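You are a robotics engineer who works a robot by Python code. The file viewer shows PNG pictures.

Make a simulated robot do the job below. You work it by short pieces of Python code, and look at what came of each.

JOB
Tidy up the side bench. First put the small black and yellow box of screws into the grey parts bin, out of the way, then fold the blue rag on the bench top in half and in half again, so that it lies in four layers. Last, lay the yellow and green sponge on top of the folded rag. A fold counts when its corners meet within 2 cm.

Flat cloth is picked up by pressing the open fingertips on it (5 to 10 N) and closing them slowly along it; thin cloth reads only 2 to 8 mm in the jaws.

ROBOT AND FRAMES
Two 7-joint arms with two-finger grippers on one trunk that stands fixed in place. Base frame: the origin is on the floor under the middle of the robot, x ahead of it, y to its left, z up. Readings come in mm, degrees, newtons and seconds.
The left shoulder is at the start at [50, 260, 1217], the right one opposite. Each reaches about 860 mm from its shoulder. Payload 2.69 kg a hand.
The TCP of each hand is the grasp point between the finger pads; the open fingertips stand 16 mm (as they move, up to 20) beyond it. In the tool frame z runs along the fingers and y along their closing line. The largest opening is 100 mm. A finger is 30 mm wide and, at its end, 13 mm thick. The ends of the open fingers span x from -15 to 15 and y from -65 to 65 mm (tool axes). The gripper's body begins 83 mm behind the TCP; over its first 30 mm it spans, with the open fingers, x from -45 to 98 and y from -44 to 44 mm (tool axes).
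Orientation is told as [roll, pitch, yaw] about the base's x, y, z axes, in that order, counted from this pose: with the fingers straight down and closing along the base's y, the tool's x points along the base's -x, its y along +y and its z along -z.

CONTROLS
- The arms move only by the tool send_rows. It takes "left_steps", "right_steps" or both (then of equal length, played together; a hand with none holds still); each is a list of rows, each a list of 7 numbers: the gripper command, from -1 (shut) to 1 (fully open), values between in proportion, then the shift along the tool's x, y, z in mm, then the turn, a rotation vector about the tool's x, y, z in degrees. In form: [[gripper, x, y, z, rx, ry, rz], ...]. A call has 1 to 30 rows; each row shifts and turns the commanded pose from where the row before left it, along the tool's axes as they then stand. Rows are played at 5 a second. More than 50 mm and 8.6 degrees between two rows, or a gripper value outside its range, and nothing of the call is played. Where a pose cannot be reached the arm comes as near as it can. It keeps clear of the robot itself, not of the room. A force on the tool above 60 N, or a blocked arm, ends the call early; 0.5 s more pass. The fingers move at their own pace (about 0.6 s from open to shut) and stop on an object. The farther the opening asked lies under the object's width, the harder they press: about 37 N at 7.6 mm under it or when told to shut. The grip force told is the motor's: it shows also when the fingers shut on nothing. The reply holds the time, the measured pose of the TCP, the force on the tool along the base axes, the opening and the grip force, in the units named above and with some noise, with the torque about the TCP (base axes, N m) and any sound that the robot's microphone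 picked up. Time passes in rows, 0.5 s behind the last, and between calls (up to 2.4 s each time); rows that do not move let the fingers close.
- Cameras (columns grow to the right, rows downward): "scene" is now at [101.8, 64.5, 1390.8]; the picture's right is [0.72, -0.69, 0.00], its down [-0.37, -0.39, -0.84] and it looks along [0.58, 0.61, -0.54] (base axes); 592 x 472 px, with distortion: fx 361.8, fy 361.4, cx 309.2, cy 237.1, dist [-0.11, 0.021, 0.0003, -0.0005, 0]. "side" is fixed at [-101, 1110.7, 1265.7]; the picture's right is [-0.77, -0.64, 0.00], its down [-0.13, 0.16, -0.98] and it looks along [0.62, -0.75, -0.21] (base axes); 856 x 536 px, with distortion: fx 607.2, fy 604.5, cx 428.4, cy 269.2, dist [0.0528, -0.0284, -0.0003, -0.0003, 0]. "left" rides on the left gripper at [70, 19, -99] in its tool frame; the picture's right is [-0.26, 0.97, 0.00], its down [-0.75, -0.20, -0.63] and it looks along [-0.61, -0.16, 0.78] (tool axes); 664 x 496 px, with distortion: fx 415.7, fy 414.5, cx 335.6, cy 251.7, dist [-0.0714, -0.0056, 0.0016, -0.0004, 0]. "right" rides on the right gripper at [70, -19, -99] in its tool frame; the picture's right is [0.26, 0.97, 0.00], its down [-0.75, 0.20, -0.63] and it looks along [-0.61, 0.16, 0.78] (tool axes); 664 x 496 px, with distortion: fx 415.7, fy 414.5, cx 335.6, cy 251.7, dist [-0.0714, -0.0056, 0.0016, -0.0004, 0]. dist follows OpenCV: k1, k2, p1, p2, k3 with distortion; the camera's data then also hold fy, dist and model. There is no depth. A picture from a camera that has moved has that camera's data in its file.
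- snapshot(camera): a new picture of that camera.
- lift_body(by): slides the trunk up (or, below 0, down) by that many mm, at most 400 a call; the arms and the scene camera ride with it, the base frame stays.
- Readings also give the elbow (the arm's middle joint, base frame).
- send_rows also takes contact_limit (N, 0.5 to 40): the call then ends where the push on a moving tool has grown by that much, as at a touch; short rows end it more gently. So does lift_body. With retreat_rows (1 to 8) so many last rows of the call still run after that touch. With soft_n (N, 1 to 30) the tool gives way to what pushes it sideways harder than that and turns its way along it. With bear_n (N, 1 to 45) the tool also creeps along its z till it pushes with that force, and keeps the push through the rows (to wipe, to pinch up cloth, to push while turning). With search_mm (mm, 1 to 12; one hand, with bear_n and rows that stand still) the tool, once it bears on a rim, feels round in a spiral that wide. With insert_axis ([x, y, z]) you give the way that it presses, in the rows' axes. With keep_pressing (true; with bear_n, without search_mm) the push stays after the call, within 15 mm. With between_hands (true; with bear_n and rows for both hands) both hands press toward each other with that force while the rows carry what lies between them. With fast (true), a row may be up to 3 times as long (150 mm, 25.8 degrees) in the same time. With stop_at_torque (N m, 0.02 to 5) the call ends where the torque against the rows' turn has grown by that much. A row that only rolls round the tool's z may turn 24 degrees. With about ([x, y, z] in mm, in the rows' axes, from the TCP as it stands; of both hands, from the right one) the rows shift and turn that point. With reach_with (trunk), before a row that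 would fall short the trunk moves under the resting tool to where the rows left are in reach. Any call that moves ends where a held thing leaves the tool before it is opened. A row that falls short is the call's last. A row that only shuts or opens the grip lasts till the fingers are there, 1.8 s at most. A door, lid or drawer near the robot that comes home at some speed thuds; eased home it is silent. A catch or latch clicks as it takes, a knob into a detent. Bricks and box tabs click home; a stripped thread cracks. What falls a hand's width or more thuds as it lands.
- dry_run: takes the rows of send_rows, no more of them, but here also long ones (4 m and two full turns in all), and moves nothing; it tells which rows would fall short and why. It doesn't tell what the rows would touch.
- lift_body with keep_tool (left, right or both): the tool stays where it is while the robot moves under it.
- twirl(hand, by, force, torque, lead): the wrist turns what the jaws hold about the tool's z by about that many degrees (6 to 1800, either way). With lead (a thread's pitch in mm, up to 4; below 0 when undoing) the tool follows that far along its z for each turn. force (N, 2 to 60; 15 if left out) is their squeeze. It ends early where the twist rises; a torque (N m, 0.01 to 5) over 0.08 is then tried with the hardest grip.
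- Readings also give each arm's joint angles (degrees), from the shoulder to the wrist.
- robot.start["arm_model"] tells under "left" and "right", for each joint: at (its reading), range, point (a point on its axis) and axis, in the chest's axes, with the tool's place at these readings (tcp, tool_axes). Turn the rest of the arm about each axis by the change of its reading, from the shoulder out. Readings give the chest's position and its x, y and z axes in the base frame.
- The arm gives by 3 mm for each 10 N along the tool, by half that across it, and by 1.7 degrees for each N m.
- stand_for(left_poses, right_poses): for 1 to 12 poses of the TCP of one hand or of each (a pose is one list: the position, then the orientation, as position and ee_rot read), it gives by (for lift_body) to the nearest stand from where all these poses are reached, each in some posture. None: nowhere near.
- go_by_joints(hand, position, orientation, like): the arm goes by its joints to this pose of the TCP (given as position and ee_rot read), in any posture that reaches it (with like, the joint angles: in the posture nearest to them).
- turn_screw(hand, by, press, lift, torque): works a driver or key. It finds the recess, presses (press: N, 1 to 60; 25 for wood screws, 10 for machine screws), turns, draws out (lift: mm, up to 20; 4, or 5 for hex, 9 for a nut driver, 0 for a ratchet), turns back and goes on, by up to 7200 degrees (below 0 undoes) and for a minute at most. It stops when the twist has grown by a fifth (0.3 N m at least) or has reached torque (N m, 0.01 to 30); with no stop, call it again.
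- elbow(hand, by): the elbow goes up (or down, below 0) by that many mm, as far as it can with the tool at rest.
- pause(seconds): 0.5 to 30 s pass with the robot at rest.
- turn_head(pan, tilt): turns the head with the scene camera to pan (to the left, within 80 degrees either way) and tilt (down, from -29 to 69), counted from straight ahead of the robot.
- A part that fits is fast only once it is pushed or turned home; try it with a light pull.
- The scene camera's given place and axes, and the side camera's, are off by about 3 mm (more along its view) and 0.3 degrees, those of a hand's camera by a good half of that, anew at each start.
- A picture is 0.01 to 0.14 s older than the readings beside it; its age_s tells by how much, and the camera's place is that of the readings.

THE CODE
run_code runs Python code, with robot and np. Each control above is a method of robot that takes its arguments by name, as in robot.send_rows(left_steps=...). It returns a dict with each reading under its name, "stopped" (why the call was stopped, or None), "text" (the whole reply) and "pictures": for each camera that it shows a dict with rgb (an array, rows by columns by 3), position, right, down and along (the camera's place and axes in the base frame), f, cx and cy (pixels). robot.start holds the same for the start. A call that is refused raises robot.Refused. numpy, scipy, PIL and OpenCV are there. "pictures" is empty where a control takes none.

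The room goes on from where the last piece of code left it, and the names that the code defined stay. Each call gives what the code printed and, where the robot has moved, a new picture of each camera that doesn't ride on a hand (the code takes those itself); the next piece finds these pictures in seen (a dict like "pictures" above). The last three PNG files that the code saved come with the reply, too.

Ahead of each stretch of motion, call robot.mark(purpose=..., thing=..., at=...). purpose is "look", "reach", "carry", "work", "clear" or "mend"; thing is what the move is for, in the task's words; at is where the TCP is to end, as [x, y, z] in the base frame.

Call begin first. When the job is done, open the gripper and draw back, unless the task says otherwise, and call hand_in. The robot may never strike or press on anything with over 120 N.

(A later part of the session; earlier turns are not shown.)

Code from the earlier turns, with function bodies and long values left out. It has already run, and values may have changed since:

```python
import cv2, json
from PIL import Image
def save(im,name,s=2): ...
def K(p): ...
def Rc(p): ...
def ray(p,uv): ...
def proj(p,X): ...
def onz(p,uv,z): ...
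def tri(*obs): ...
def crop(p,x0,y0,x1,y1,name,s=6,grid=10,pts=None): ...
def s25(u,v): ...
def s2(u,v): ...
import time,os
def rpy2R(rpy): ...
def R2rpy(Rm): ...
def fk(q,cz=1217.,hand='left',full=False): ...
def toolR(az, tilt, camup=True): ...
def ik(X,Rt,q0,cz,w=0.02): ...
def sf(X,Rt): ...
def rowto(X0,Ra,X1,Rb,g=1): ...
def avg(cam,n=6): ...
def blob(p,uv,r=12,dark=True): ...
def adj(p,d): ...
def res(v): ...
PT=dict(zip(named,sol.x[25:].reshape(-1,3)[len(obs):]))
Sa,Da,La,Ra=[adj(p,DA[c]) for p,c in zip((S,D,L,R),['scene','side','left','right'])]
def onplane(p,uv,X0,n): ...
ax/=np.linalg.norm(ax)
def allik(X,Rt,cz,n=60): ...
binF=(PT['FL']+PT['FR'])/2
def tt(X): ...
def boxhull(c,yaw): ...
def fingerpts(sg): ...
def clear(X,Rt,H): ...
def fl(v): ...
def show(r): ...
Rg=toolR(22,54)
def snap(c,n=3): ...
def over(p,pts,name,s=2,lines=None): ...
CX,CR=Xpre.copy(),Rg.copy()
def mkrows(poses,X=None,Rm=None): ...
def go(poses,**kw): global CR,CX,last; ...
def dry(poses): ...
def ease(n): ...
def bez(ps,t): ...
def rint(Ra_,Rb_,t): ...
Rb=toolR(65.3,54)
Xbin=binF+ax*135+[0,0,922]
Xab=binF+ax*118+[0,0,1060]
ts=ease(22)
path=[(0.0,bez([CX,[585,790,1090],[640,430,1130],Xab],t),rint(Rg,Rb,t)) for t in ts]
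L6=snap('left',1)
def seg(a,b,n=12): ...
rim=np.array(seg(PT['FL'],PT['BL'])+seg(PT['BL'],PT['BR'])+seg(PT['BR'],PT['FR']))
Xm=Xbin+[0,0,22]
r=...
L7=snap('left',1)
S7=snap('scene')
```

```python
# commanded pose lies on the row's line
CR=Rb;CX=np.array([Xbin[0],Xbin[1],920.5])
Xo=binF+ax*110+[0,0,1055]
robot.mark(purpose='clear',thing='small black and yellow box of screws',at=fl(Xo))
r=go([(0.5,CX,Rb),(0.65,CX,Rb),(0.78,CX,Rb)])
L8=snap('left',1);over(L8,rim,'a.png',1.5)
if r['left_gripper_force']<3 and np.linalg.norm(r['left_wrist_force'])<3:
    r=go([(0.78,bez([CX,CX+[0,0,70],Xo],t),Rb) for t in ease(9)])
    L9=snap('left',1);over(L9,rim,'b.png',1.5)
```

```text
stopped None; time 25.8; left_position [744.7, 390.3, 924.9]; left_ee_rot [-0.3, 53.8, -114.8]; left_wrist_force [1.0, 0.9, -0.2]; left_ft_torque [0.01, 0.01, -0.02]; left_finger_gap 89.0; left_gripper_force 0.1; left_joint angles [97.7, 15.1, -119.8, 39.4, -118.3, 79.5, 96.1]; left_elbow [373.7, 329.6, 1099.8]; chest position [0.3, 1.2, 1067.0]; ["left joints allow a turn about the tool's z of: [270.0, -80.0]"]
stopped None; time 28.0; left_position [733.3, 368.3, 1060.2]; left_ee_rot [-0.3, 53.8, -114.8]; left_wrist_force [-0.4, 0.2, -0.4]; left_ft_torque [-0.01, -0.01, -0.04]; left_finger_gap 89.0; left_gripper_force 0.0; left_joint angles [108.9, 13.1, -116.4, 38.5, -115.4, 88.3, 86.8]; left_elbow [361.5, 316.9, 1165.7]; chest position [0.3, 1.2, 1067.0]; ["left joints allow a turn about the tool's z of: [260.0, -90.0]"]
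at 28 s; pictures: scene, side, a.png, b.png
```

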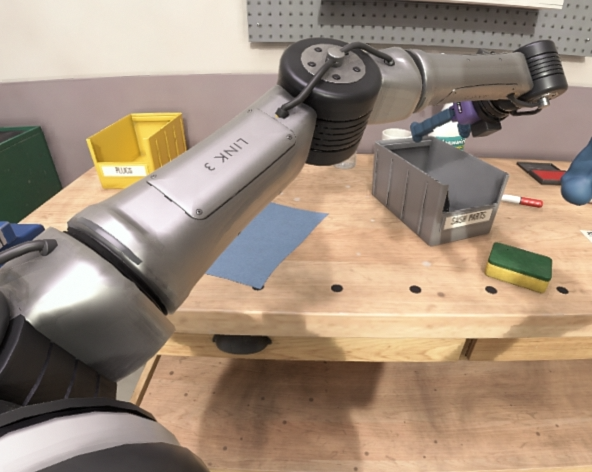

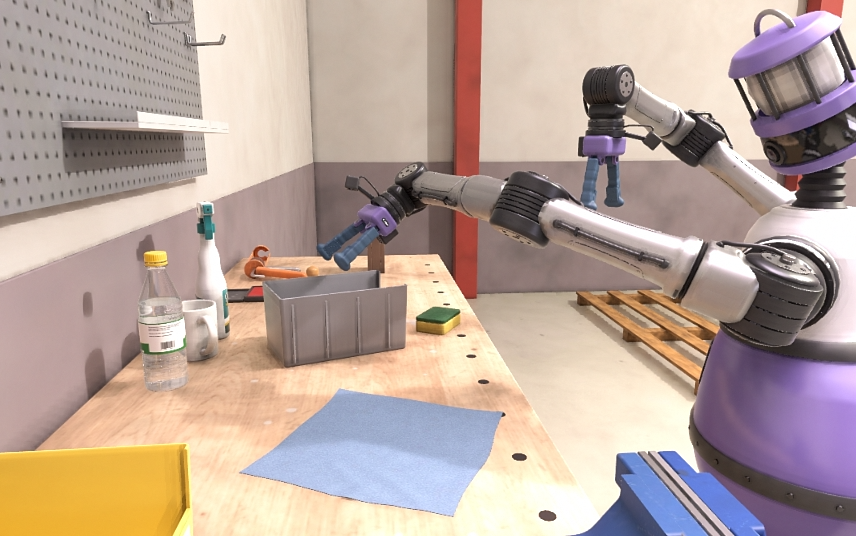

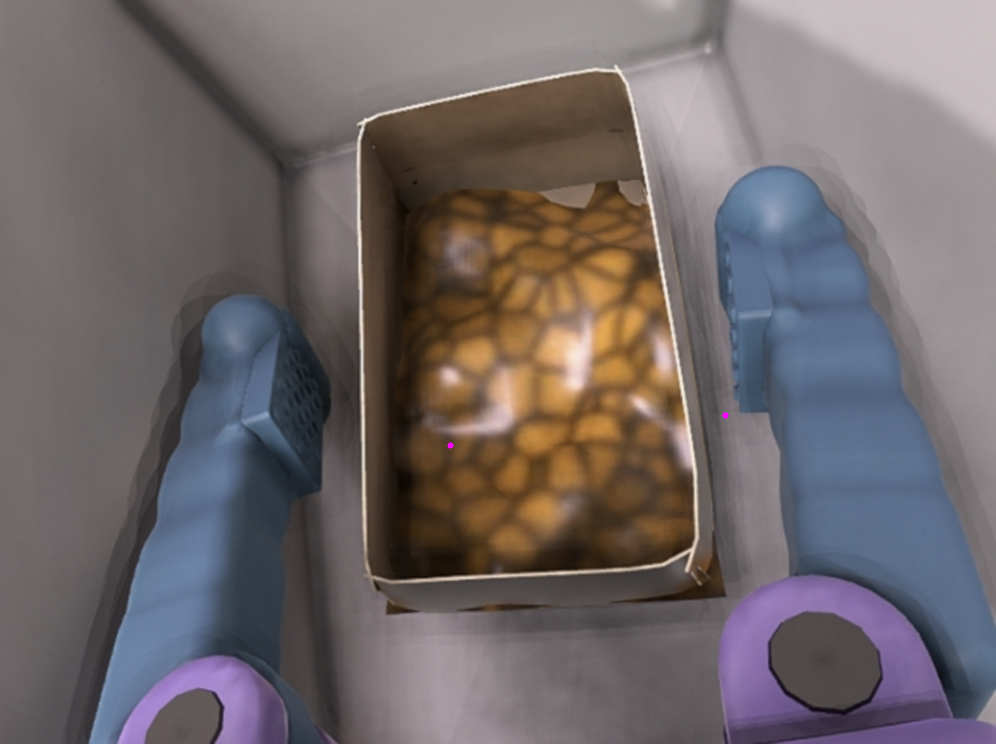

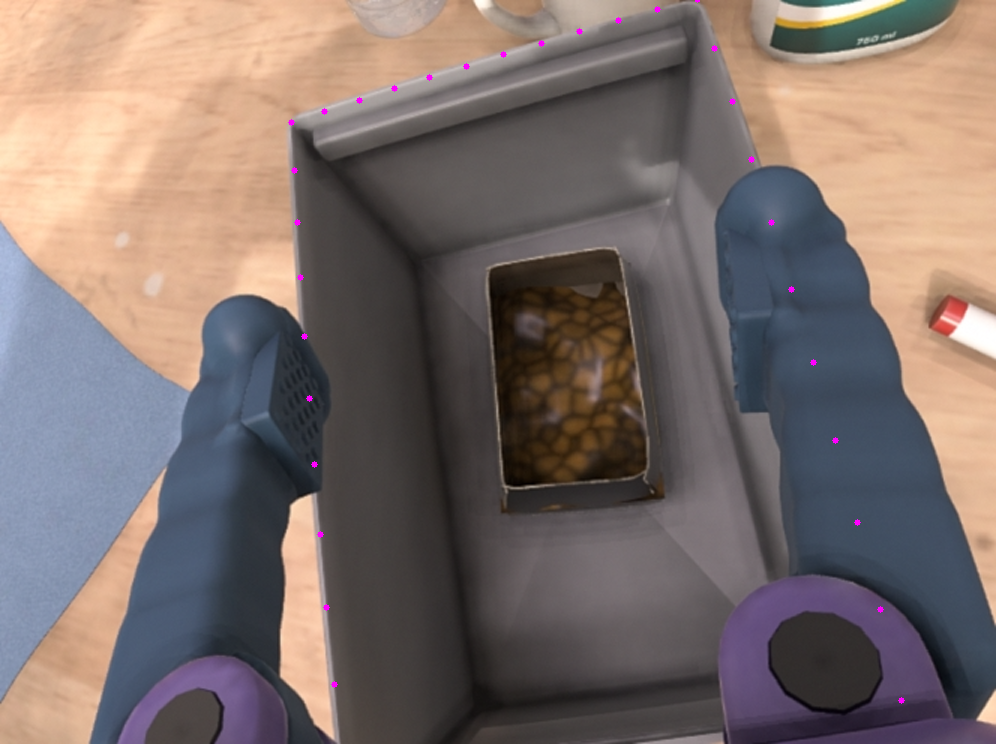

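```python
ZB=879.0
cen=(PT['N']+PT['Rr']+PT['F']+PT['Lf'])/4
eu=(PT['Rr']-PT['N']+PT['F']-PT['Lf']);eu[2]=0;eu/=np.linalg.norm(eu);ev=np.array([-eu[1],eu[0],0])
print(cen,np.degrees(np.arctan2(eu[1],eu[0])))
def uv(X): X=np.array(X);return np.stack([(X-cen)@eu,(X-cen)@ev,X[...,2]-ZB],-1)
def W(u,v,h=0): return np.array([cen[0],cen[1],ZB])+eu*u+ev*v+[0,0,h]
for k in ('N','Rr','F','Lf'): print(k,uv(PT[k]))
def ortho(p,h=1,half=200,s=2.5,c=(0,0)):
    n=int(2*half*s);g=(np.arange(n)+.5)/s-half
    U,V=np.meshgrid(g+c[0],-g+c[1]);X=np.array([cen[0],cen[1],ZB+h])+U[...,None]*eu+V[...,None]*ev
    Xc=(X.reshape(-1,3)-p['position'])@Rc(p).T;x=Xc[:,0]/Xc[:,2];y=Xc[:,1]/Xc[:,2];r2=x*x+y*y;k1,k2,p1,p2,_=p['dist']
    f=1+k1*r2+k2*r2*r2;xd=x*f+2*p1*x*y+p2*(r2+2*x*x);yd=y*f+p1*(r2+2*y*y)+2*p2*x*y
    mx=(xd*p['f']+p['cx']);my=(yd*p['fy']+p['cy']);bad=(Xc[:,2]<1)|(r2>2);mx[bad]=-9;my[bad]=-9
    im=cv2.remap(p['rgb'],mx.reshape(n,n).astype('f4'),my.reshape(n,n).astype('f4'),cv2.INTER_CUBIC)
    for t in range(-400,401,50):
        a=int((t-c[0]+half)*s);b=int((half-(t-c[1]))*s)
        cv2.putText(im,str(t),(a-10,12),0,.4,(255,0,0),1);cv2.putText(im,str(t),(2,b+4),0,.4,(255,0,0),1)
        for t2 in range(-400,401,50): cv2.drawMarker(im,(a,int((half-(t2-c[1]))*s)),(255,0,0),0,5)
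    return im
Image.fromarray(np.hstack([ortho(Sa,s=2),ortho(Da,s=2)])).save('a.png')
Image.fromarray(np.hstack([ortho(La,s=2),ortho(L9,s=2)])).save('b.png')
import shutil;print(shutil.which('gcc'),shutil.which('cc'))
```

```text
[410.9 581.9 880. ] 20.4987719921348
N [-129.9 -130.8    0.8]
Rr [ 132.8 -130.2    1.2]
F [130.3 130.2   1.2]
Lf [-133.2  130.8    0.8]
None None
at 28 s; pictures: a.png, b.png
```

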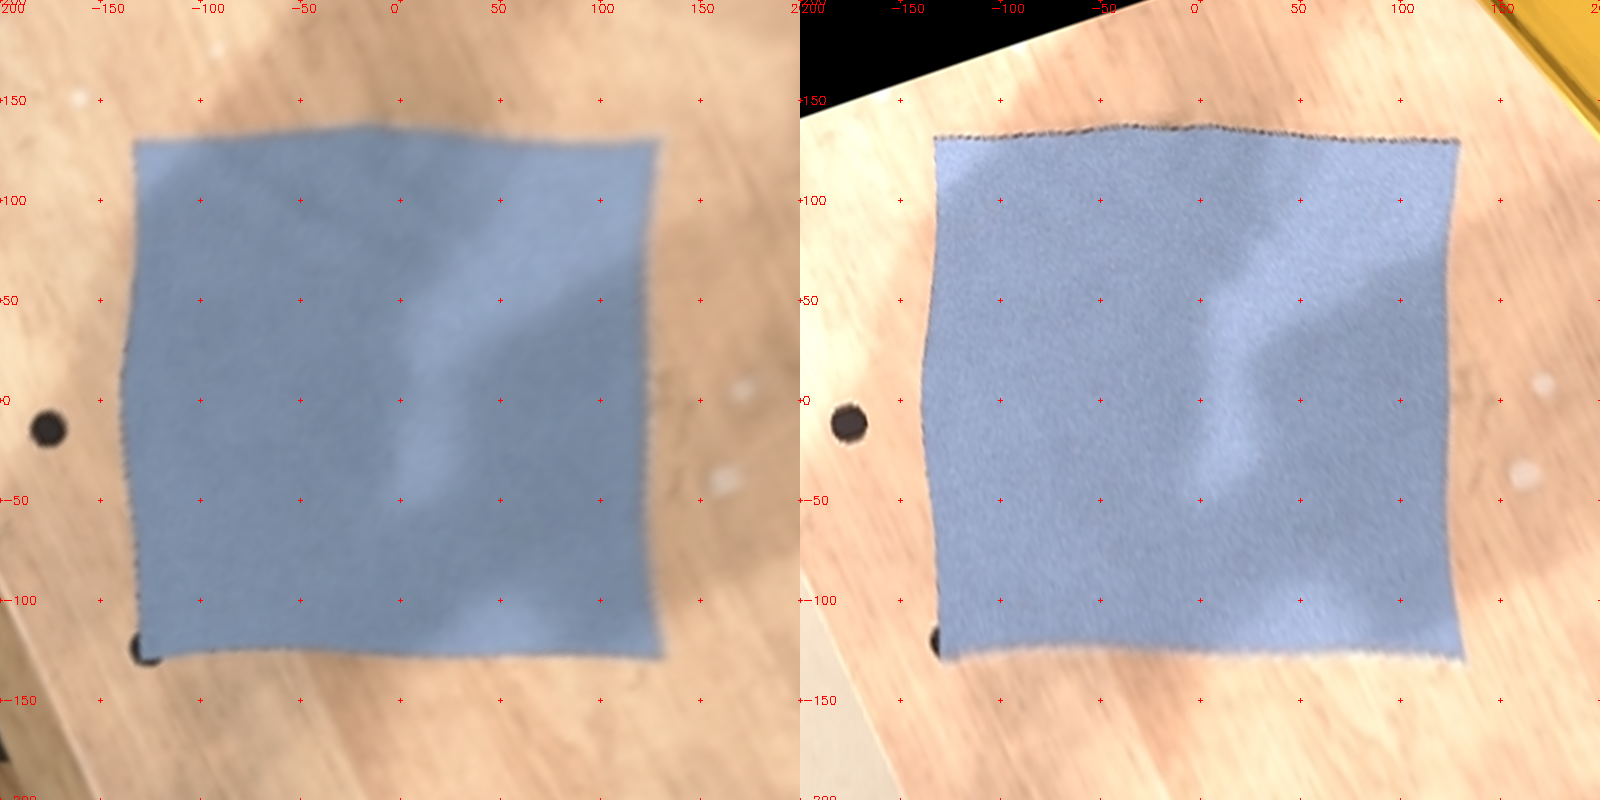

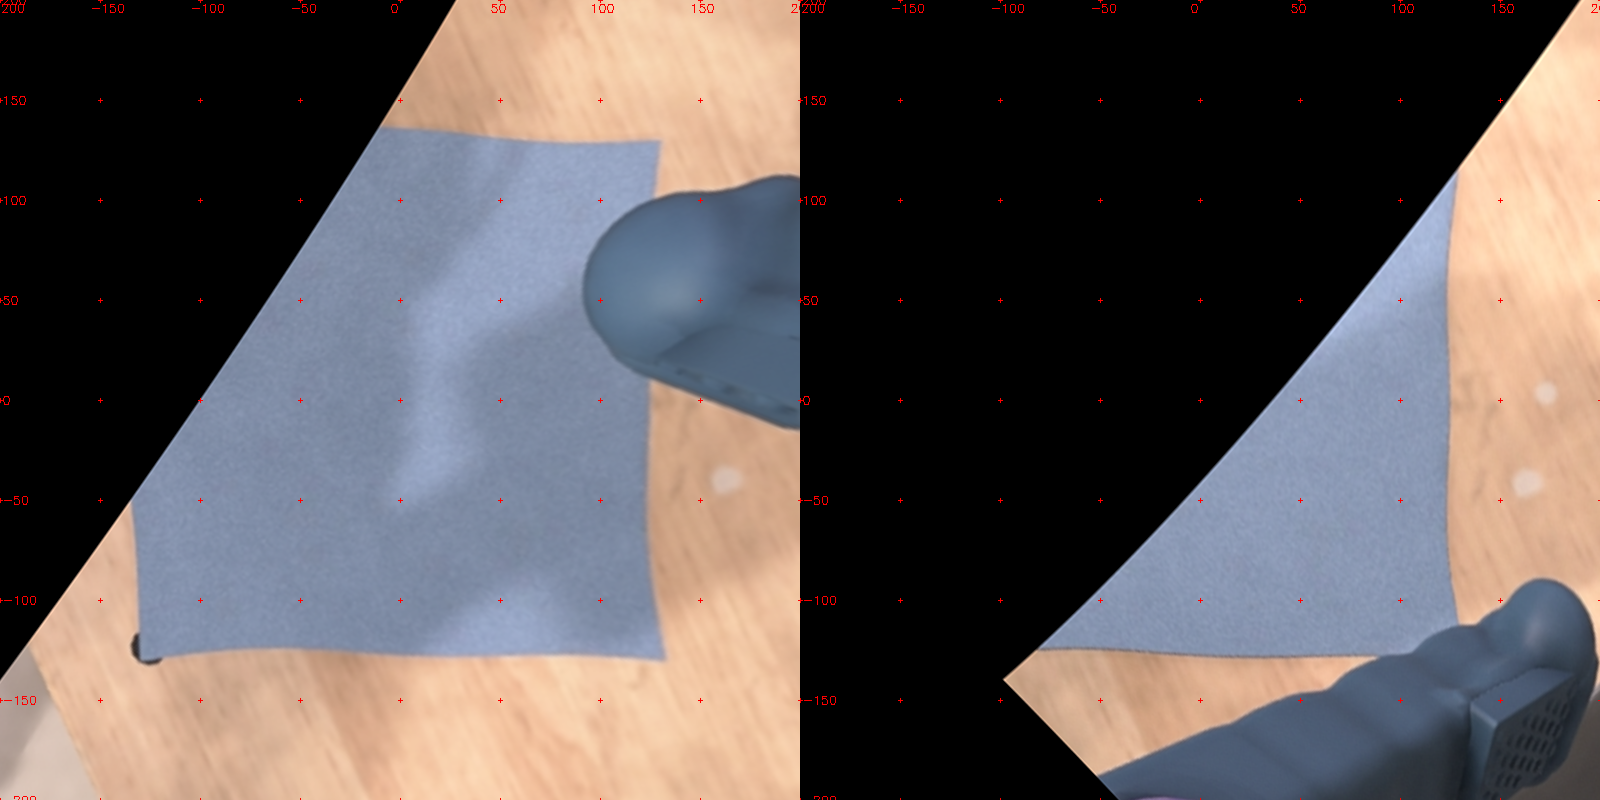

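```python
L9=snap('left',8);D9=snap('side',8)
def trace(p,axis,pos,rng_,sgn):
    out=[]
    for t in rng_:
        g=np.arange(-12,12,0.1)
        pts=np.array([W(pos+a,t,1) if axis=='u' else W(t,pos+a,1) for a in g])
        q=proj(p,pts).astype('f4');im=cv2.remap(p['rgb'].astype('f4'),q[None,:,0],q[None,:,1],cv2.INTER_LINEAR)[0]
        c=im[:,0].copy();lo,hi=np.median(c[:25]),np.median(c[-25:]);f=np.clip((c-lo)/(hi-lo),-.2,1.2)
        out.append(pos+12-f.sum()*.1)
    return np.array(out)
from scipy.ndimage import gaussian_filter1d as gf
def plot(series,name,w=1400,h=220):
    ims=[]
    for t,y in series:
        im=np.full((h,w,3),255,np.uint8);lo,hi=y.min(),y.max()
        P_=np.c_[(t+140)/280*w,(h-20)-(y-lo)/(hi-lo)*(h-40)].astype(int);cv2.polylines(im,[P_],False,(0,0,200),1,cv2.LINE_AA)
        for a in range(-130,131,10): x=int((a+140)/280*w);cv2.line(im,(x,h-8),(x,h),0,1);cv2.putText(im,str(a),(x-12,h-10),0,.35,0,1)
        cv2.putText(im,'%.2f..%.2f'%(lo,hi),(5,12),0,.4,0,1);ims.append(im)
    Image.fromarray(np.vstack(ims)).save(name)
t1=np.arange(-108,105,.5);y1=trace(L9,'u',126,t1,1)
t2=np.arange(-60,90,.5);y2=trace(L9,'v',-127,t2,1)
t3=np.arange(-125,125,.5);y3=trace(Da,'u',-135,t3,1)
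plot([(t1,y1),(t1[8:-8],gf(y1,5,order=1)[8:-8]),(t2,y2),(t3,y3),(t3[8:-8],gf(y3,6,order=1)[8:-8])],'a.png')
```

```text
at 28 s; pictures: a.png
```

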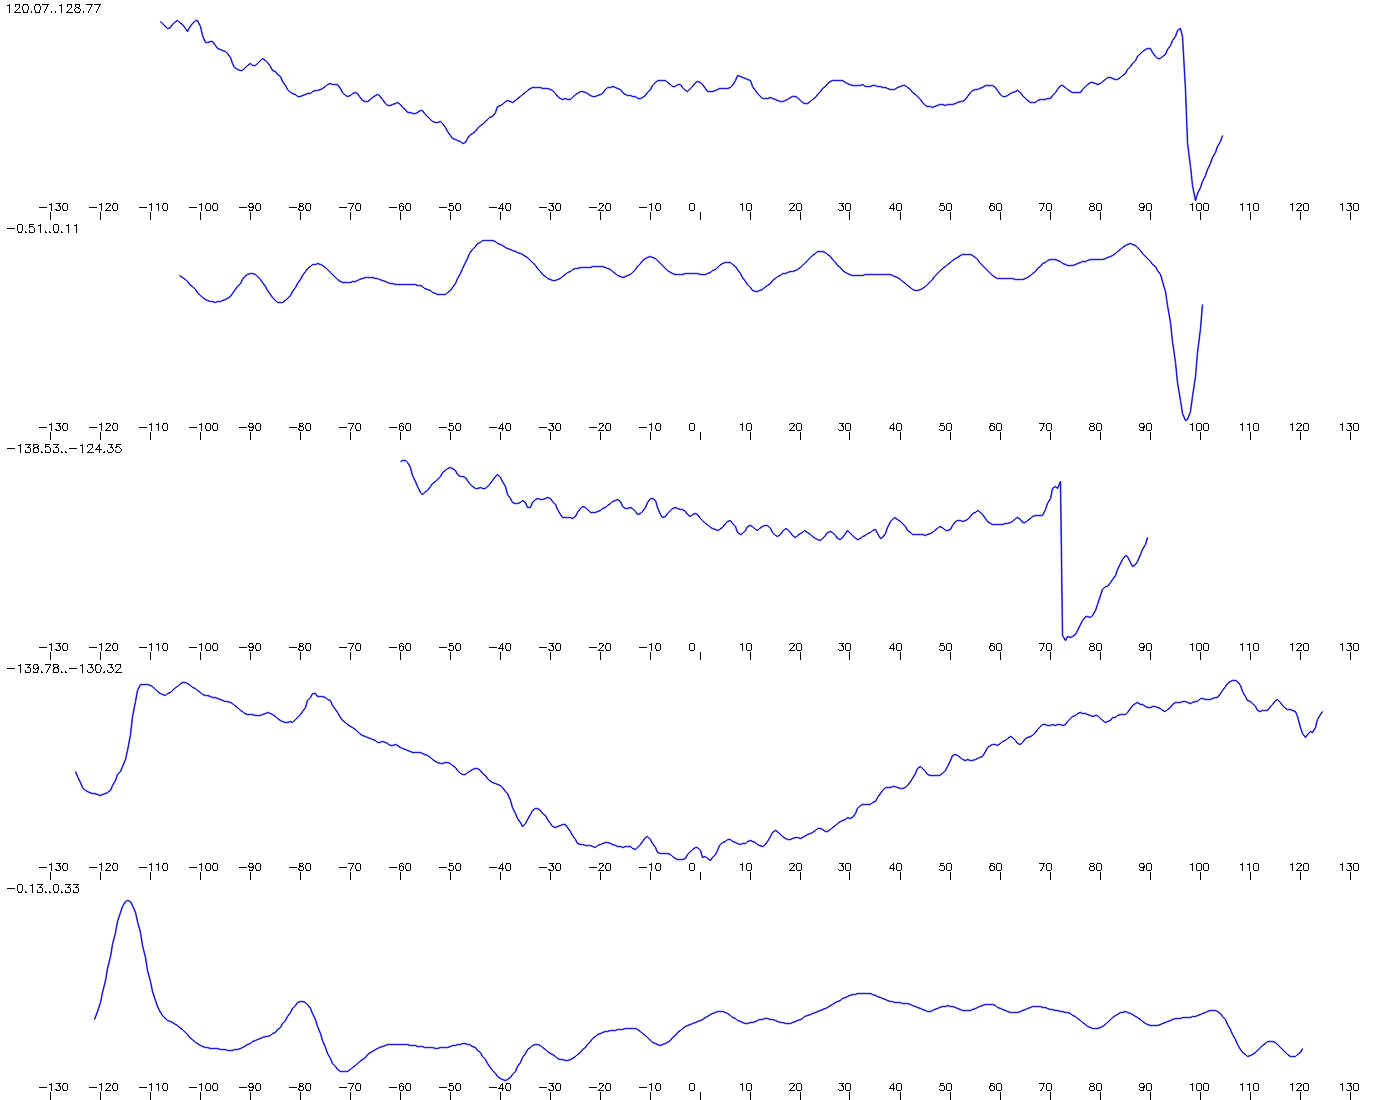

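```python
src=r'''
import numpy as np, scipy.sparse as sp, cv2
from scipy.spatial import cKDTree
from scipy.spatial.transform import Rotation as Ro
class Cloth:
    def __init__(s,n=13,ell=12,shear=1.0,alt=False,mu=0.6,muc=0.5,L=262.):
        s.n=n;s.a=a=L/(n-1);g=np.linspace(-L/2,L/2,n);U,V=np.meshgrid(g,g,indexing='ij')
        s.rest=np.c_[U.ravel(),V.ravel()];s.x=np.c_[s.rest,np.zeros(n*n)];s.v=np.zeros_like(s.x);s.mu=mu;s.muc=muc
        I=lambda i,j:i*n+j;T=[]
        for i in range(n-1):
            for j in range(n-1):
                if alt and (i+j)%2: T+=[(I(i,j),I(i+1,j),I(i,j+1)),(I(i+1,j),I(i+1,j+1),I(i,j+1))]
                else: T+=[(I(i,j),I(i+1,j),I(i+1,j+1)),(I(i,j),I(i+1,j+1),I(i,j+1))]
        s.T=T=np.array(T);E={}
        for t in T:
            for k in range(3): E.setdefault(tuple(sorted((t[k],t[(k+1)%3]))),[]).append(t[(k+2)%3])
        e=np.array(list(E));m=len(e)
        s.D=sp.csr_matrix((np.r_[np.ones(m),-np.ones(m)],(np.r_[np.arange(m),np.arange(m)],np.r_[e[:,1],e[:,0]])),shape=(m,n*n));s.DT=s.D.T.tocsr()
        s.l0=np.linalg.norm(s.D@s.x,axis=1);s.k=np.where(s.l0>1.2*a,shear,1.)*6e5
        Q=np.zeros((n*n,n*n));p=s.rest
        def cot(o,b,c):
            u,w=p[b]-p[o],p[c]-p[o];return u@w/abs(u[0]*w[1]-u[1]*w[0])
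        for (i,j),o in E.items():
            if len(o)==2:
                c1,c2,c3,c4=cot(i,j,o[0]),cot(i,j,o[1]),cot(j,i,o[0]),cot(j,i,o[1])
                Kk=np.array([c3+c4,c1+c2,-c1-c3,-c2-c4]);ix=[i,j,o[0],o[1]];Q[np.ix_(ix,ix)]+=np.outer(Kk,Kk)
        s.Q=sp.csr_matrix(Q*9810*ell**3/a**4)
        w=np.ones((n,n));w[[0,-1]]*=.7;w[:,[0,-1]]*=.7;s.im=1/w.ravel()[:,None]
        s.dt=5e-4;s.it=0;s.th=3.0
        cen=p[T].mean(1);s.far=np.linalg.norm(p[:,None]-cen[None],axis=2)>1.0*a
        s.att=None;s.frames=[]
    def bary(s,pts):
        Wm=np.zeros((len(pts),s.n**2));p=s.rest[s.T]
        for r,q in enumerate(pts):
            M=np.concatenate([p.transpose(0,2,1),np.ones((len(p),1,3))],1);b=np.linalg.solve(M,np.tile(np.r_[q,1.],(len(p),1))[...,None])[...,0]
            k=np.argmax(b.min(1));Wm[r,s.T[k]]=b[k]
        return Wm
    def broad(s):
        x=s.x;P=x[s.T];c=P.mean(1);pr=cKDTree(x).sparse_distance_matrix(cKDTree(c),s.a*.85,output_type='ndarray')
        i,t=pr['i'],pr['j'];m=s.far[i,t];i,t=i[m],t[m];s.C=None
        if len(i)==0: return
        A=P[t];e1=A[:,1]-A[:,0];e2=A[:,2]-A[:,0];d=x[i]-A[:,0];nr=np.cross(e1,e2);ar=(nr*nr).sum(1)+1e-9
        b1=(np.cross(d,e2)*nr).sum(1)/ar;b2=(np.cross(e1,d)*nr).sum(1)/ar;nr/=np.sqrt(ar)[:,None];h=(d*nr).sum(1)
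        m=(b1>-.08)&(b2>-.08)&(b1+b2<1.08)&(abs(h)<s.th+4)
        if not m.any(): return
        i,t,b1,b2,nr,h=i[m],t[m],b1[m],b2[m],nr[m],h[m];k=len(i)
        s.N=nr*np.sign(h)[:,None]
        s.C=sp.csr_matrix((np.c_[np.ones(k),b1+b2-1,-b1,-b2].ravel(),np.c_[i,s.T[t]].ravel(),np.arange(0,4*k+1,4)),shape=(k,s.n**2));s.CT=s.C.T.tocsr()
    def step(s,tgt=None,extra=None):
        if s.it%10==0: s.broad()
        s.it+=1;x,v,dt=s.x,s.v,s.dt
        d=s.D@x;l=np.sqrt((d*d).sum(1));u=d/l[:,None];dv=((s.D@v)*u).sum(1)
        f=-(s.DT@(u*(s.k*(l-s.l0+dv*1.5e-4))[:,None]))-s.Q@(x+v*0.01)
        if s.C is not None:
            r=s.C@x;rv=s.C@v;vn=(rv*s.N).sum(1);pen=s.th-(r*s.N).sum(1);fn=np.maximum(0,6e4*pen-60*vn)*(pen>0)
            vt=rv-vn[:,None]*s.N;sp_=np.sqrt((vt*vt).sum(1))+1e-6
            f+=s.CT@(s.N*fn[:,None]-vt*np.minimum(s.muc*fn/sp_,250)[:,None])
        if tgt is not None: f+=s.att.T@(4e5*(tgt-s.att@x)-60*(s.att@v))
        if extra is not None: f+=extra
        v+=dt*(f*s.im-4*v);v[:,2]-=9810*dt
        dn=np.maximum(0,-(x[:,2]/dt+v[:,2]));v[:,2]+=dn
        sp_=np.hypot(v[:,0],v[:,1])+1e-9;v[:,:2]*=np.maximum(0,1-s.mu*dn/sp_)[:,None]
        x+=dt*v
    def run(s,T,fn=None,extra=None):
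        N=int(T/s.dt)
        if fn is None:
            for k in range(N): s.step(None,extra)
        else:
            K=max(2,N//20);ts=np.linspace(0,1,K+1);tg=np.array([fn(t) for t in ts])
            for k in range(N):
                q=(k+1)/N*K;i=min(int(q),K-1);s.step(tg[i]+(tg[i+1]-tg[i])*(q-i),extra)
    def pinch(s,c,ang,gap,layers=(lambda p:p,)):
        # c: centre (material), ang: closing direction, gap: between the tip centres
        c=np.array(c,float);y=np.array([np.cos(np.radians(ang)),np.sin(np.radians(ang))]);t=np.array([-y[1],y[0]])
        pts=[c+sg*y*gap/2+w*t for sg in(-1,1) for w in(-7,7)]
        s.att=np.vstack([s.bary([f(p) for p in pts]) for f in layers]);x0=s.att@s.x
        mid=s.bary([f(c) for f in layers]);s.g0=(mid@s.x).mean(0);s.g0[2]=0
        yw=x0[2]-x0[0];yw[2]=0;yw/=np.linalg.norm(yw)
        sg=np.tile([-1,-1,1,1],len(layers))[:,None];x1=x0-sg*yw*(gap/2-7)
        ex=np.zeros_like(s.x);ex[:,2]=mid.sum(0)*3e5
        s.run(.15,lambda t:x0+(x1-x0)*t*.25,ex);s.run(.45,lambda t:x0+(x1-x0)*(.25+.75*t));s.run(.1,lambda t:x1)
        pts=[c+sg*y*gap*q+w*t for sg in(-1,1) for w in(-7,7) for q in(.5,.25)]
        s.att=np.vstack([s.bary([f(p) for p in pts]) for f in layers]);s.loc=s.att@s.x-s.g0;s.snap()
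    def carry(s,path,T,nsn=3):
        for k in range(nsn):
            def fn(t):
                X,Rm=path((k+t)/nsn);return s.loc@Rm.T+X
            s.run(T/nsn,fn);s.snap()
    def snap(s): s.frames.append(s.x.copy())
    def corners(s): n=s.n;return s.x[[0,n-1,n*(n-1),n*n-1]]
def draw(T,x,size=230,az=-60,el=40):
    a,e=np.radians([az,el]);w=np.array([np.cos(a)*np.cos(e),np.sin(a)*np.cos(e),np.sin(e)]);r=np.array([-np.sin(a),np.cos(a),0]);u=np.cross(w,r)
    im=np.full((size,size,3),235,np.uint8);k=size/400;P=np.c_[x@r*k+size/2,size*.55-x@u*k];A=x[T]
    nr=np.cross(A[:,1]-A[:,0],A[:,2]-A[:,0]);nr/=np.linalg.norm(nr,axis=1)[:,None]+1e-9
    for t in np.argsort(A.mean(1)@w+(A.mean(1)[:,2]*8)):
        sh=.45+.55*abs(nr[t]@np.array([.3,-.3,.9]));col=np.array((90,130,230) if nr[t]@w>0 else (240,150,70))*sh
        cv2.fillConvexPoly(im,(P[T[t]]*16).astype(np.int32),col.tolist(),cv2.LINE_AA,4)
    return im
def sheet(cs,size=200):
    rows=[np.hstack([draw(c.T,f,size) for f in c.frames]+[draw(c.T,c.frames[-1],size,-90,89)]) for c in cs]
    w=max(r.shape[1] for r in rows);return np.vstack([np.pad(r,((0,0),(0,w-r.shape[1]),(0,0))) for r in rows])
def arc(a,b,H,rot=0,axis=(0,-1,0),hend=8):
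    a=np.array(a,float);b=np.array(b,float);axis=np.array(axis,float)
    def p(t):
        t=t*t*(3-2*t)*.5+t*.5;th=np.pi*t;X=a+(b-a)*(1-np.cos(th))/2;X[2]=H*np.sin(th)+hend*t
        return X,Ro.from_rotvec(axis*np.radians(rot)*t).as_matrix()
    return p
'''
open('mycloth.py','w').write(src)
import importlib,sys
sys.path.insert(0,os.getcwd())
import mycloth;importlib.reload(mycloth);mc=mycloth
t0=time.time();cs=[]
for ell,sh in [(8,1),(14,1),(22,1),(8,.01),(14,.01)]:
    c=mc.Cloth(13,ell,sh);c.pinch((131-6-27,0),0,54)
    c.carry(mc.arc(c.g0,(-85,0,0),75,45),2.5,4);c.run(.8);c.snap();cs.append(c)
    print(ell,sh,c.corners().round(0).tolist(),round(time.time()-t0))
Image.fromarray(mc.sheet(cs)).save('a.png')
```

```text
8 1 [[-127.0, -129.0, 0.0], [-74.0, 108.0, 0.0], [-67.0, -69.0, 7.0], [-57.0, 62.0, 17.0]] 6
14 1 [[-113.0, -128.0, 0.0], [-109.0, 95.0, 0.0], [-19.0, -53.0, 6.0], [-42.0, 73.0, 9.0]] 12
22 1 [[-138.0, -128.0, 0.0], [-93.0, 123.0, 1.0], [-43.0, -108.0, 12.0], [-80.0, 90.0, 49.0]] 17
8 0.01 [[-127.0, -131.0, 0.0], [-126.0, 130.0, 0.0], [11.0, -0.0, 0.0], [1.0, 71.0, 2.0]] 23
14 0.01 [[-129.0, -130.0, 0.0], [-126.0, 130.0, 0.0], [18.0, -19.0, 0.0], [-18.0, 102.0, 6.0]] 29
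at 28 s; pictures: a.png
```

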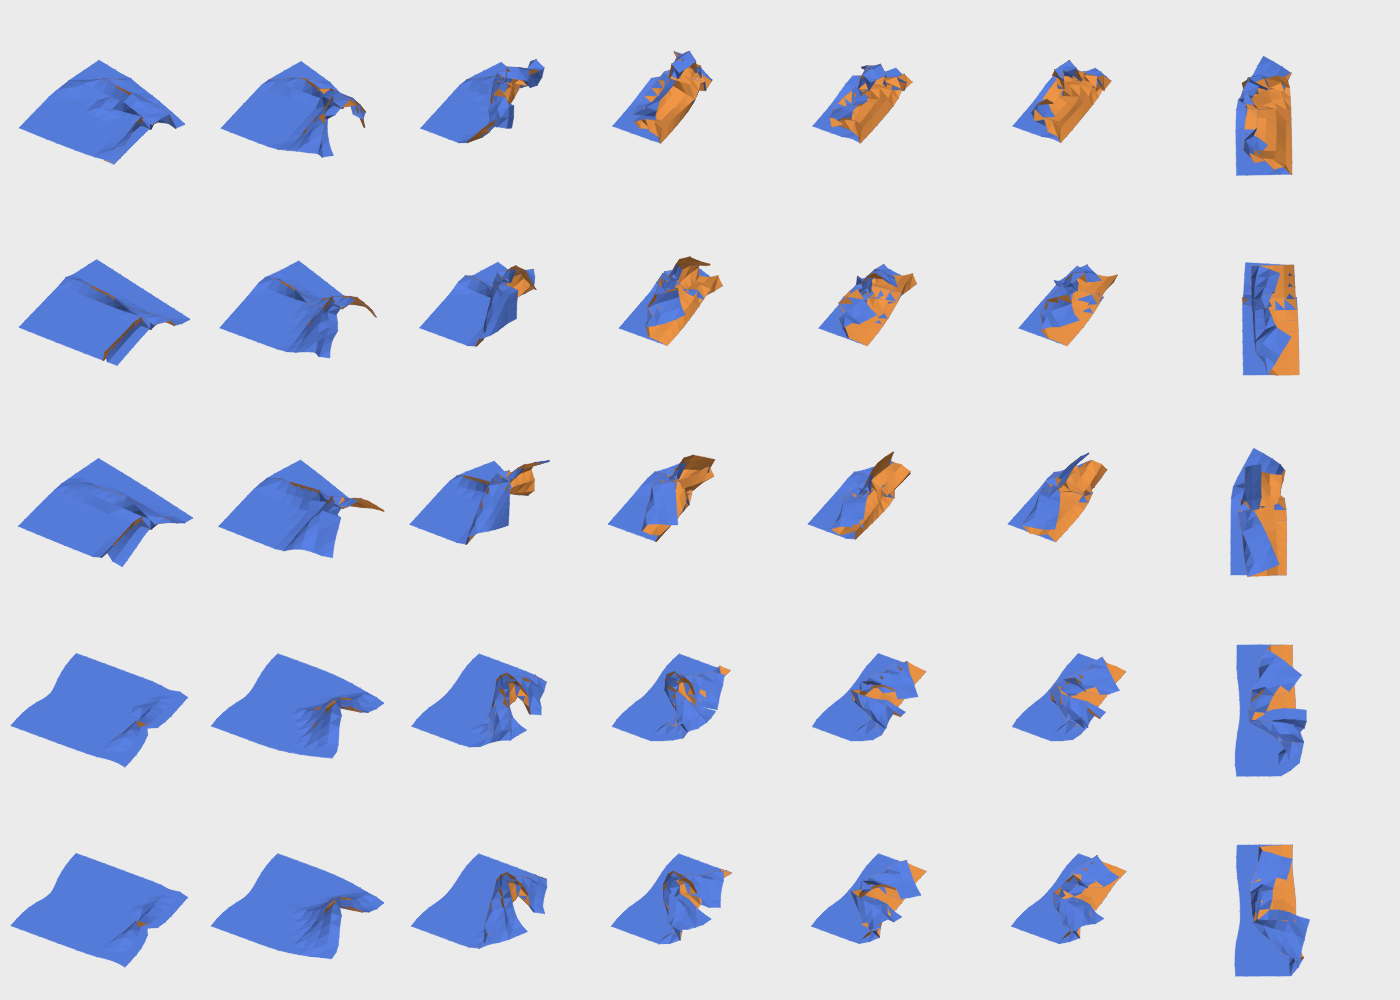

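```python
def nosc(c):
    c.C=None;c.broad=lambda:None;return c
t0=time.time();cs=[]
for ell,sh in [(8,1),(14,1),(22,1),(14,.01)]:
    c=nosc(mc.Cloth(13,ell,sh));c.pinch((131-6-27,0),0,54)
    c.carry(mc.arc(c.g0,(-85,0,0),75,45),2.5,4);c.run(.8);c.snap();cs.append(c)
    print(ell,sh,c.corners().round(0).tolist(),round(time.time()-t0))
Image.fromarray(mc.sheet(cs)).save('a.png');cs=[]
for ell,sh in [(8,1),(14,1),(22,1),(14,.01)]:
    c=nosc(mc.Cloth(13,ell,sh));c.pinch((131-15,0),90,54)
    c.carry(mc.arc(c.g0,(-110,0,0),100,90,hend=20),2.5,4);c.run(.8);c.snap();cs.append(c)
    print(ell,sh,c.corners().round(0).tolist(),round(time.time()-t0))
Image.fromarray(mc.sheet(cs)).save('b.png');cs=[]
for ell,sh in [(8,1),(14,1),(22,1),(14,.01)]:
    c=nosc(mc.Cloth(13,ell,sh));c.pinch((131-6-27,131-15),0,54)
    c.carry(mc.arc(c.g0,(-85,116,0),85,45),2.5,4);c.run(.8);c.snap();cs.append(c)
    print(ell,sh,c.corners().round(0).tolist(),round(time.time()-t0))
Image.fromarray(mc.sheet(cs)).save('c.png')
```

```text
8 1 [[-108.0, -127.0, 0.0], [-50.0, 64.0, 0.0], [-17.0, -25.0, 0.0], [-80.0, 53.0, 21.0]] 3
14 1 [[-114.0, -126.0, 0.0], [-65.0, 122.0, 0.0], [-70.0, -126.0, 0.0], [-60.0, 116.0, 0.0]] 6
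22 1 [[-120.0, -124.0, 0.0], [-71.0, 124.0, 0.0], [-77.0, -124.0, 0.0], [-32.0, 116.0, 0.0]] 9
14 0.01 [[-129.0, -130.0, 0.0], [-126.0, 130.0, 0.0], [14.0, -13.0, 0.0], [-19.0, 102.0, 0.0]] 12
8 1 [[-128.0, -138.0, 0.0], [-121.0, 81.0, -0.0], [-65.0, -67.0, 0.0], [-113.0, 1.0, 1.0]] 15
14 1 [[-121.0, -130.0, 0.0], [-127.0, 113.0, 0.0], [-81.0, -31.0, 0.0], [-83.0, 109.0, -0.0]] 18
22 1 [[-151.0, -120.0, 0.0], [-124.0, 135.0, 0.0], [-49.0, -1.0, 0.0], [-163.0, 102.0, 0.0]] 21
14 0.01 [[-129.0, -131.0, 0.0], [-130.0, 131.0, 0.0], [-39.0, 1.0, 0.0], [-86.0, 118.0, 0.0]] 25
8 1 [[-113.0, -115.0, 0.0], [-125.0, 147.0, 0.0], [75.0, 38.0, 0.0], [-89.0, 137.0, 0.0]] 28
14 1 [[-113.0, -115.0, 0.0], [-139.0, 146.0, 0.0], [-3.0, 4.0, -0.0], [-85.0, 137.0, 0.0]] 31
22 1 [[-128.0, -115.0, 0.0], [-113.0, 147.0, 0.0], [72.0, -39.0, 0.0], [-65.0, 135.0, 0.0]] 33
14 0.01 [[-124.0, -130.0, 0.0], [-116.0, 131.0, 0.0], [98.0, -31.0, 0.0], [-86.0, 154.0, 0.0]] 35
at 28 s; pictures: a.png, b.png, c.png
```

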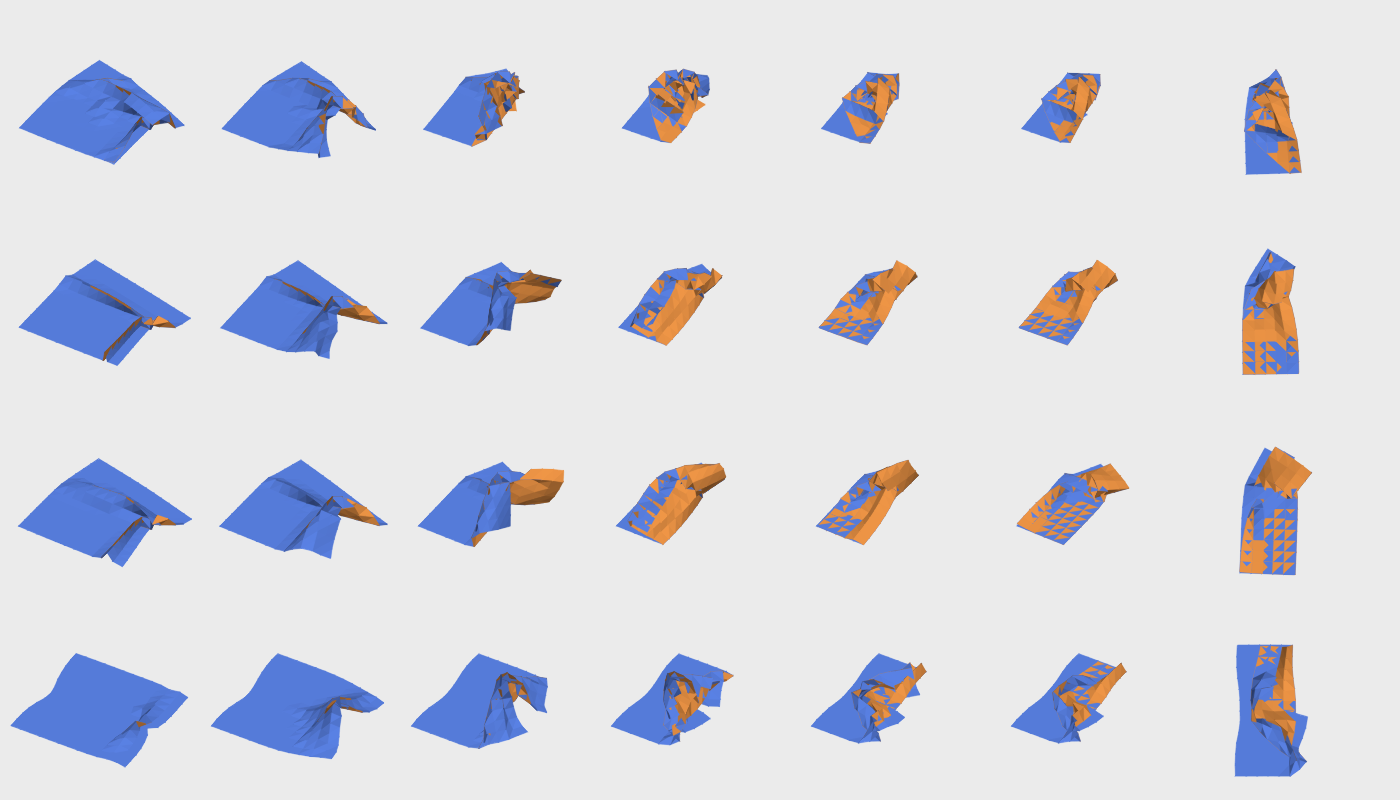

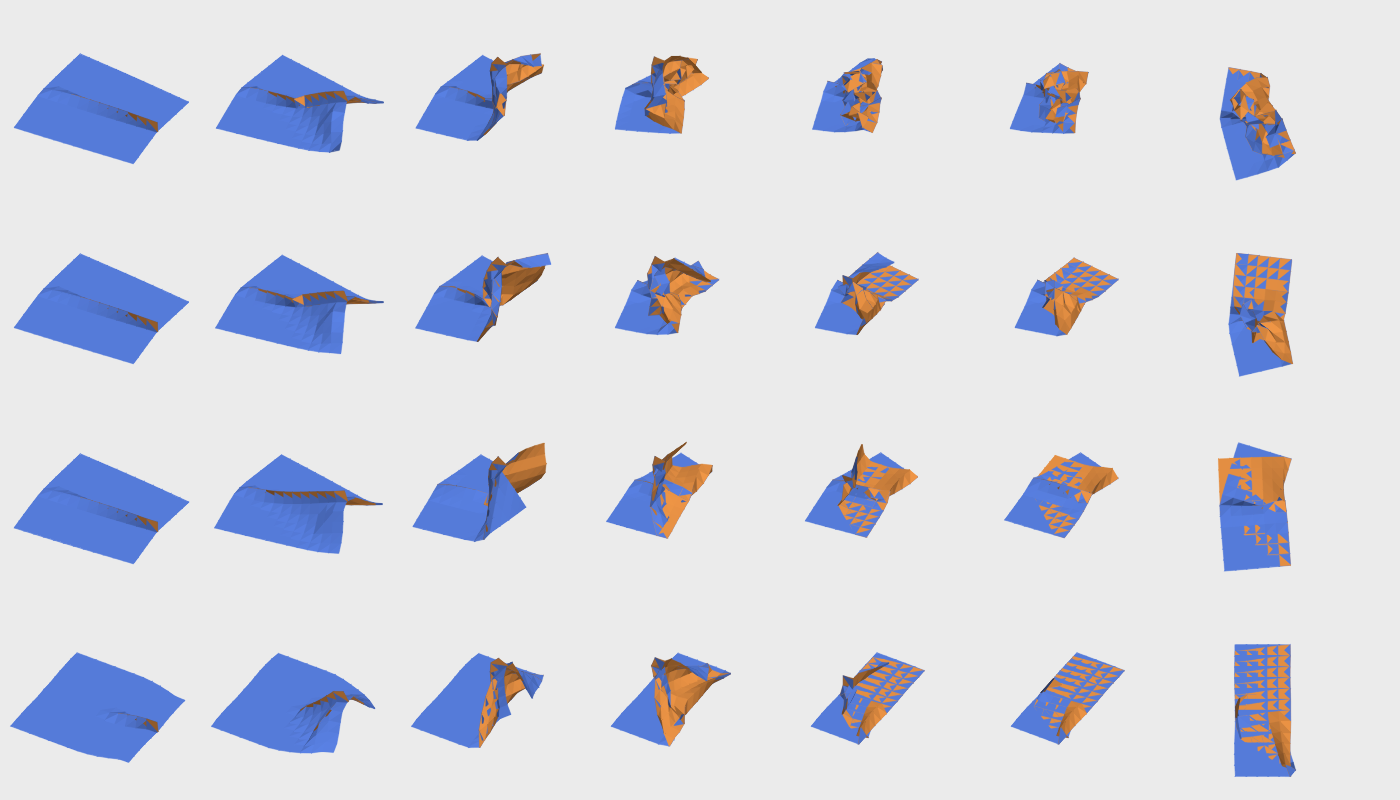

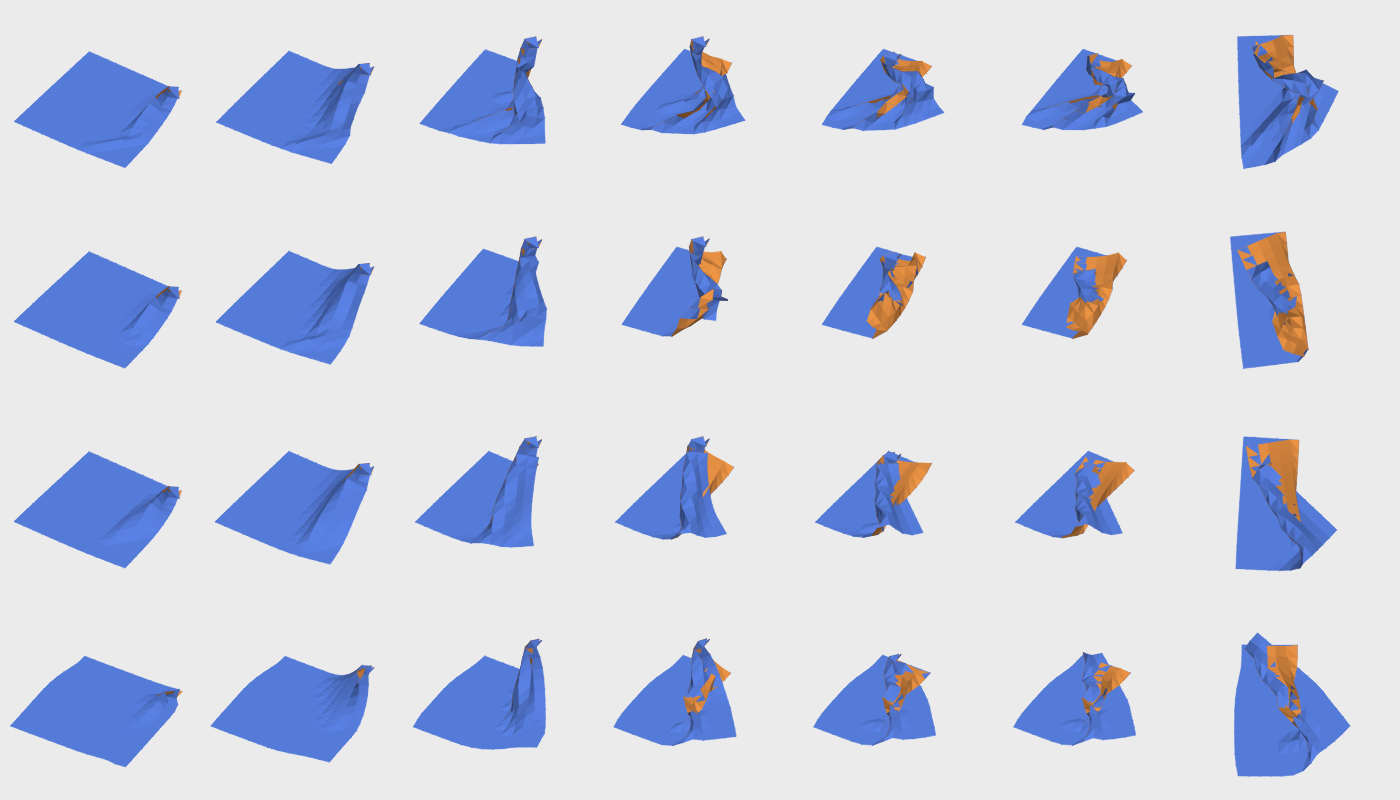

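```python
Rv=toolR(20.5,0)
Xp=W(0,101,19.5+2)
robot.mark(purpose='reach',thing='blue rag',at=fl(Xp))
r=robot.lift_body(by=150,keep_tool='left');show(r)
CX,CR=np.array(r['left_position']),rpy2R(r['left_ee_rot'])
Xa=Xp+[0,0,14]
ts=ease(20)
path=[(0.78+(-0.2-0.78)*min(1,t*1.3),bez([CX,[600,450,1100],Xa+[0,0,130],Xa],t),rint(CR,Rv,min(1,t*1.15))) for t in ts]
for g,X,Rt in path: print(round(g,2),X,end=' | ')
dry(path)
```

```text
stopped None; time 30.8; left_position [733.2, 367.6, 1058.7]; left_ee_rot [-0.3, 53.8, -114.8]; left_wrist_force [0.6, 0.6, -0.2]; left_ft_torque [0.02, 0.03, 0.01]; left_finger_gap 89.0; left_gripper_force 0.0; left_joint angles [97.3, 14.9, -120.0, 44.1, -118.9, 81.6, 100.8]; left_elbow [372.5, 326.7, 1249.2]; chest position [-0.4, 0.1, 1216.6]; []
0.77 [ 730.3  369.4 1059.6] | 0.74 [ 721.8  374.9 1061.9] | 0.7 [ 708.   384.1 1065.2] | 0.65 [ 689.   397.6 1068.5] | 0.58 [ 665.3  415.4 1071.1] | 0.5 [ 637.3  437.4 1072.1] | 0.42 [ 605.9  463.3 1071.1] | 0.33 [ 572.4  492.  1067.3] | 0.24 [ 538.1  522.4 1060.6] | 0.14 [ 504.4  552.9 1050.8] | 0.05 [ 473.1  582.1 1038.2] | -0.05 [ 445.2  608.4 1023.1] | -0.14 [ 422.   630.8 1006.1] | -0.2 [403.8 648.5 988.1] | -0.2 [390.8 661.3 969.9] | -0.2 [382.5 669.5 952.6] | -0.2 [378.  674.  937.4] | -0.2 [376.1 675.9 925.2] | -0.2 [375.6 676.4 917.3] | -0.2 [375.6 676.5 914.5] | every row is in reach
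at 31 s; pictures: scene, side
```

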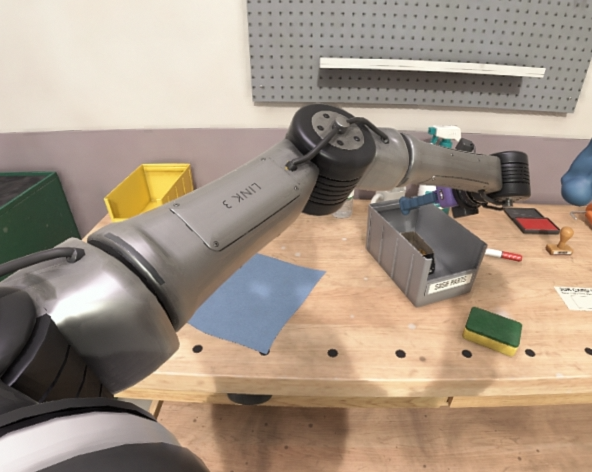

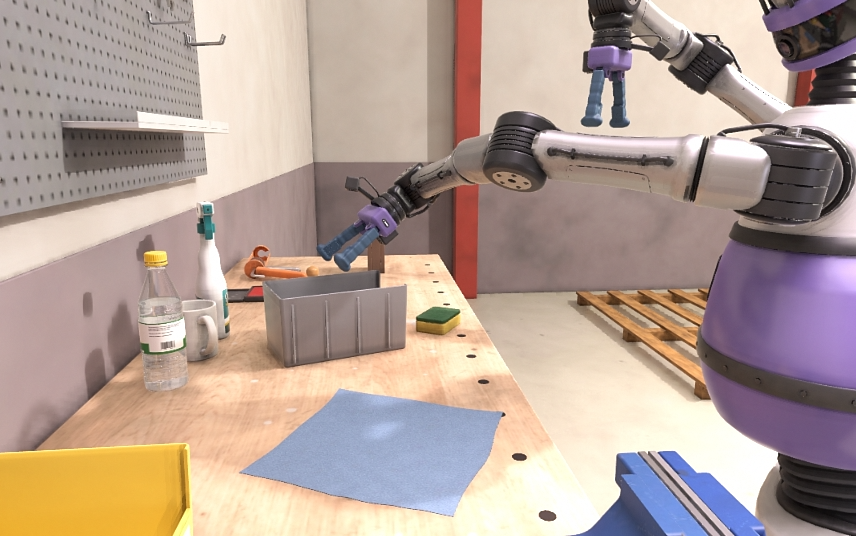

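```python
CR=Rb
r=go(path)
L10=snap('left',2);over(L10,np.array([W(u,v,1) for u in (-130,-65,0,65,130) for v in (131,100)]),'a.png',1.5)
```

```text
stopped None; time 35.0; left_position [376.4, 676.0, 916.0]; left_ee_rot [0.2, 0.1, -159.3]; left_wrist_force [0.1, -0.5, 0.1]; left_ft_torque [0.03, -0.01, 0.0]; left_finger_gap 40.0; left_gripper_force 0.1; left_joint angles [103.9, 87.8, -121.8, 76.0, -84.9, 72.6, 8.0]; left_elbow [82.1, 587.4, 1213.7]; chest position [0.2, -0.3, 1217.7]; ["left joints allow a turn about the tool's z of: [180.0, -160.0]"]
at 35 s; pictures: scene, side, a.png
```

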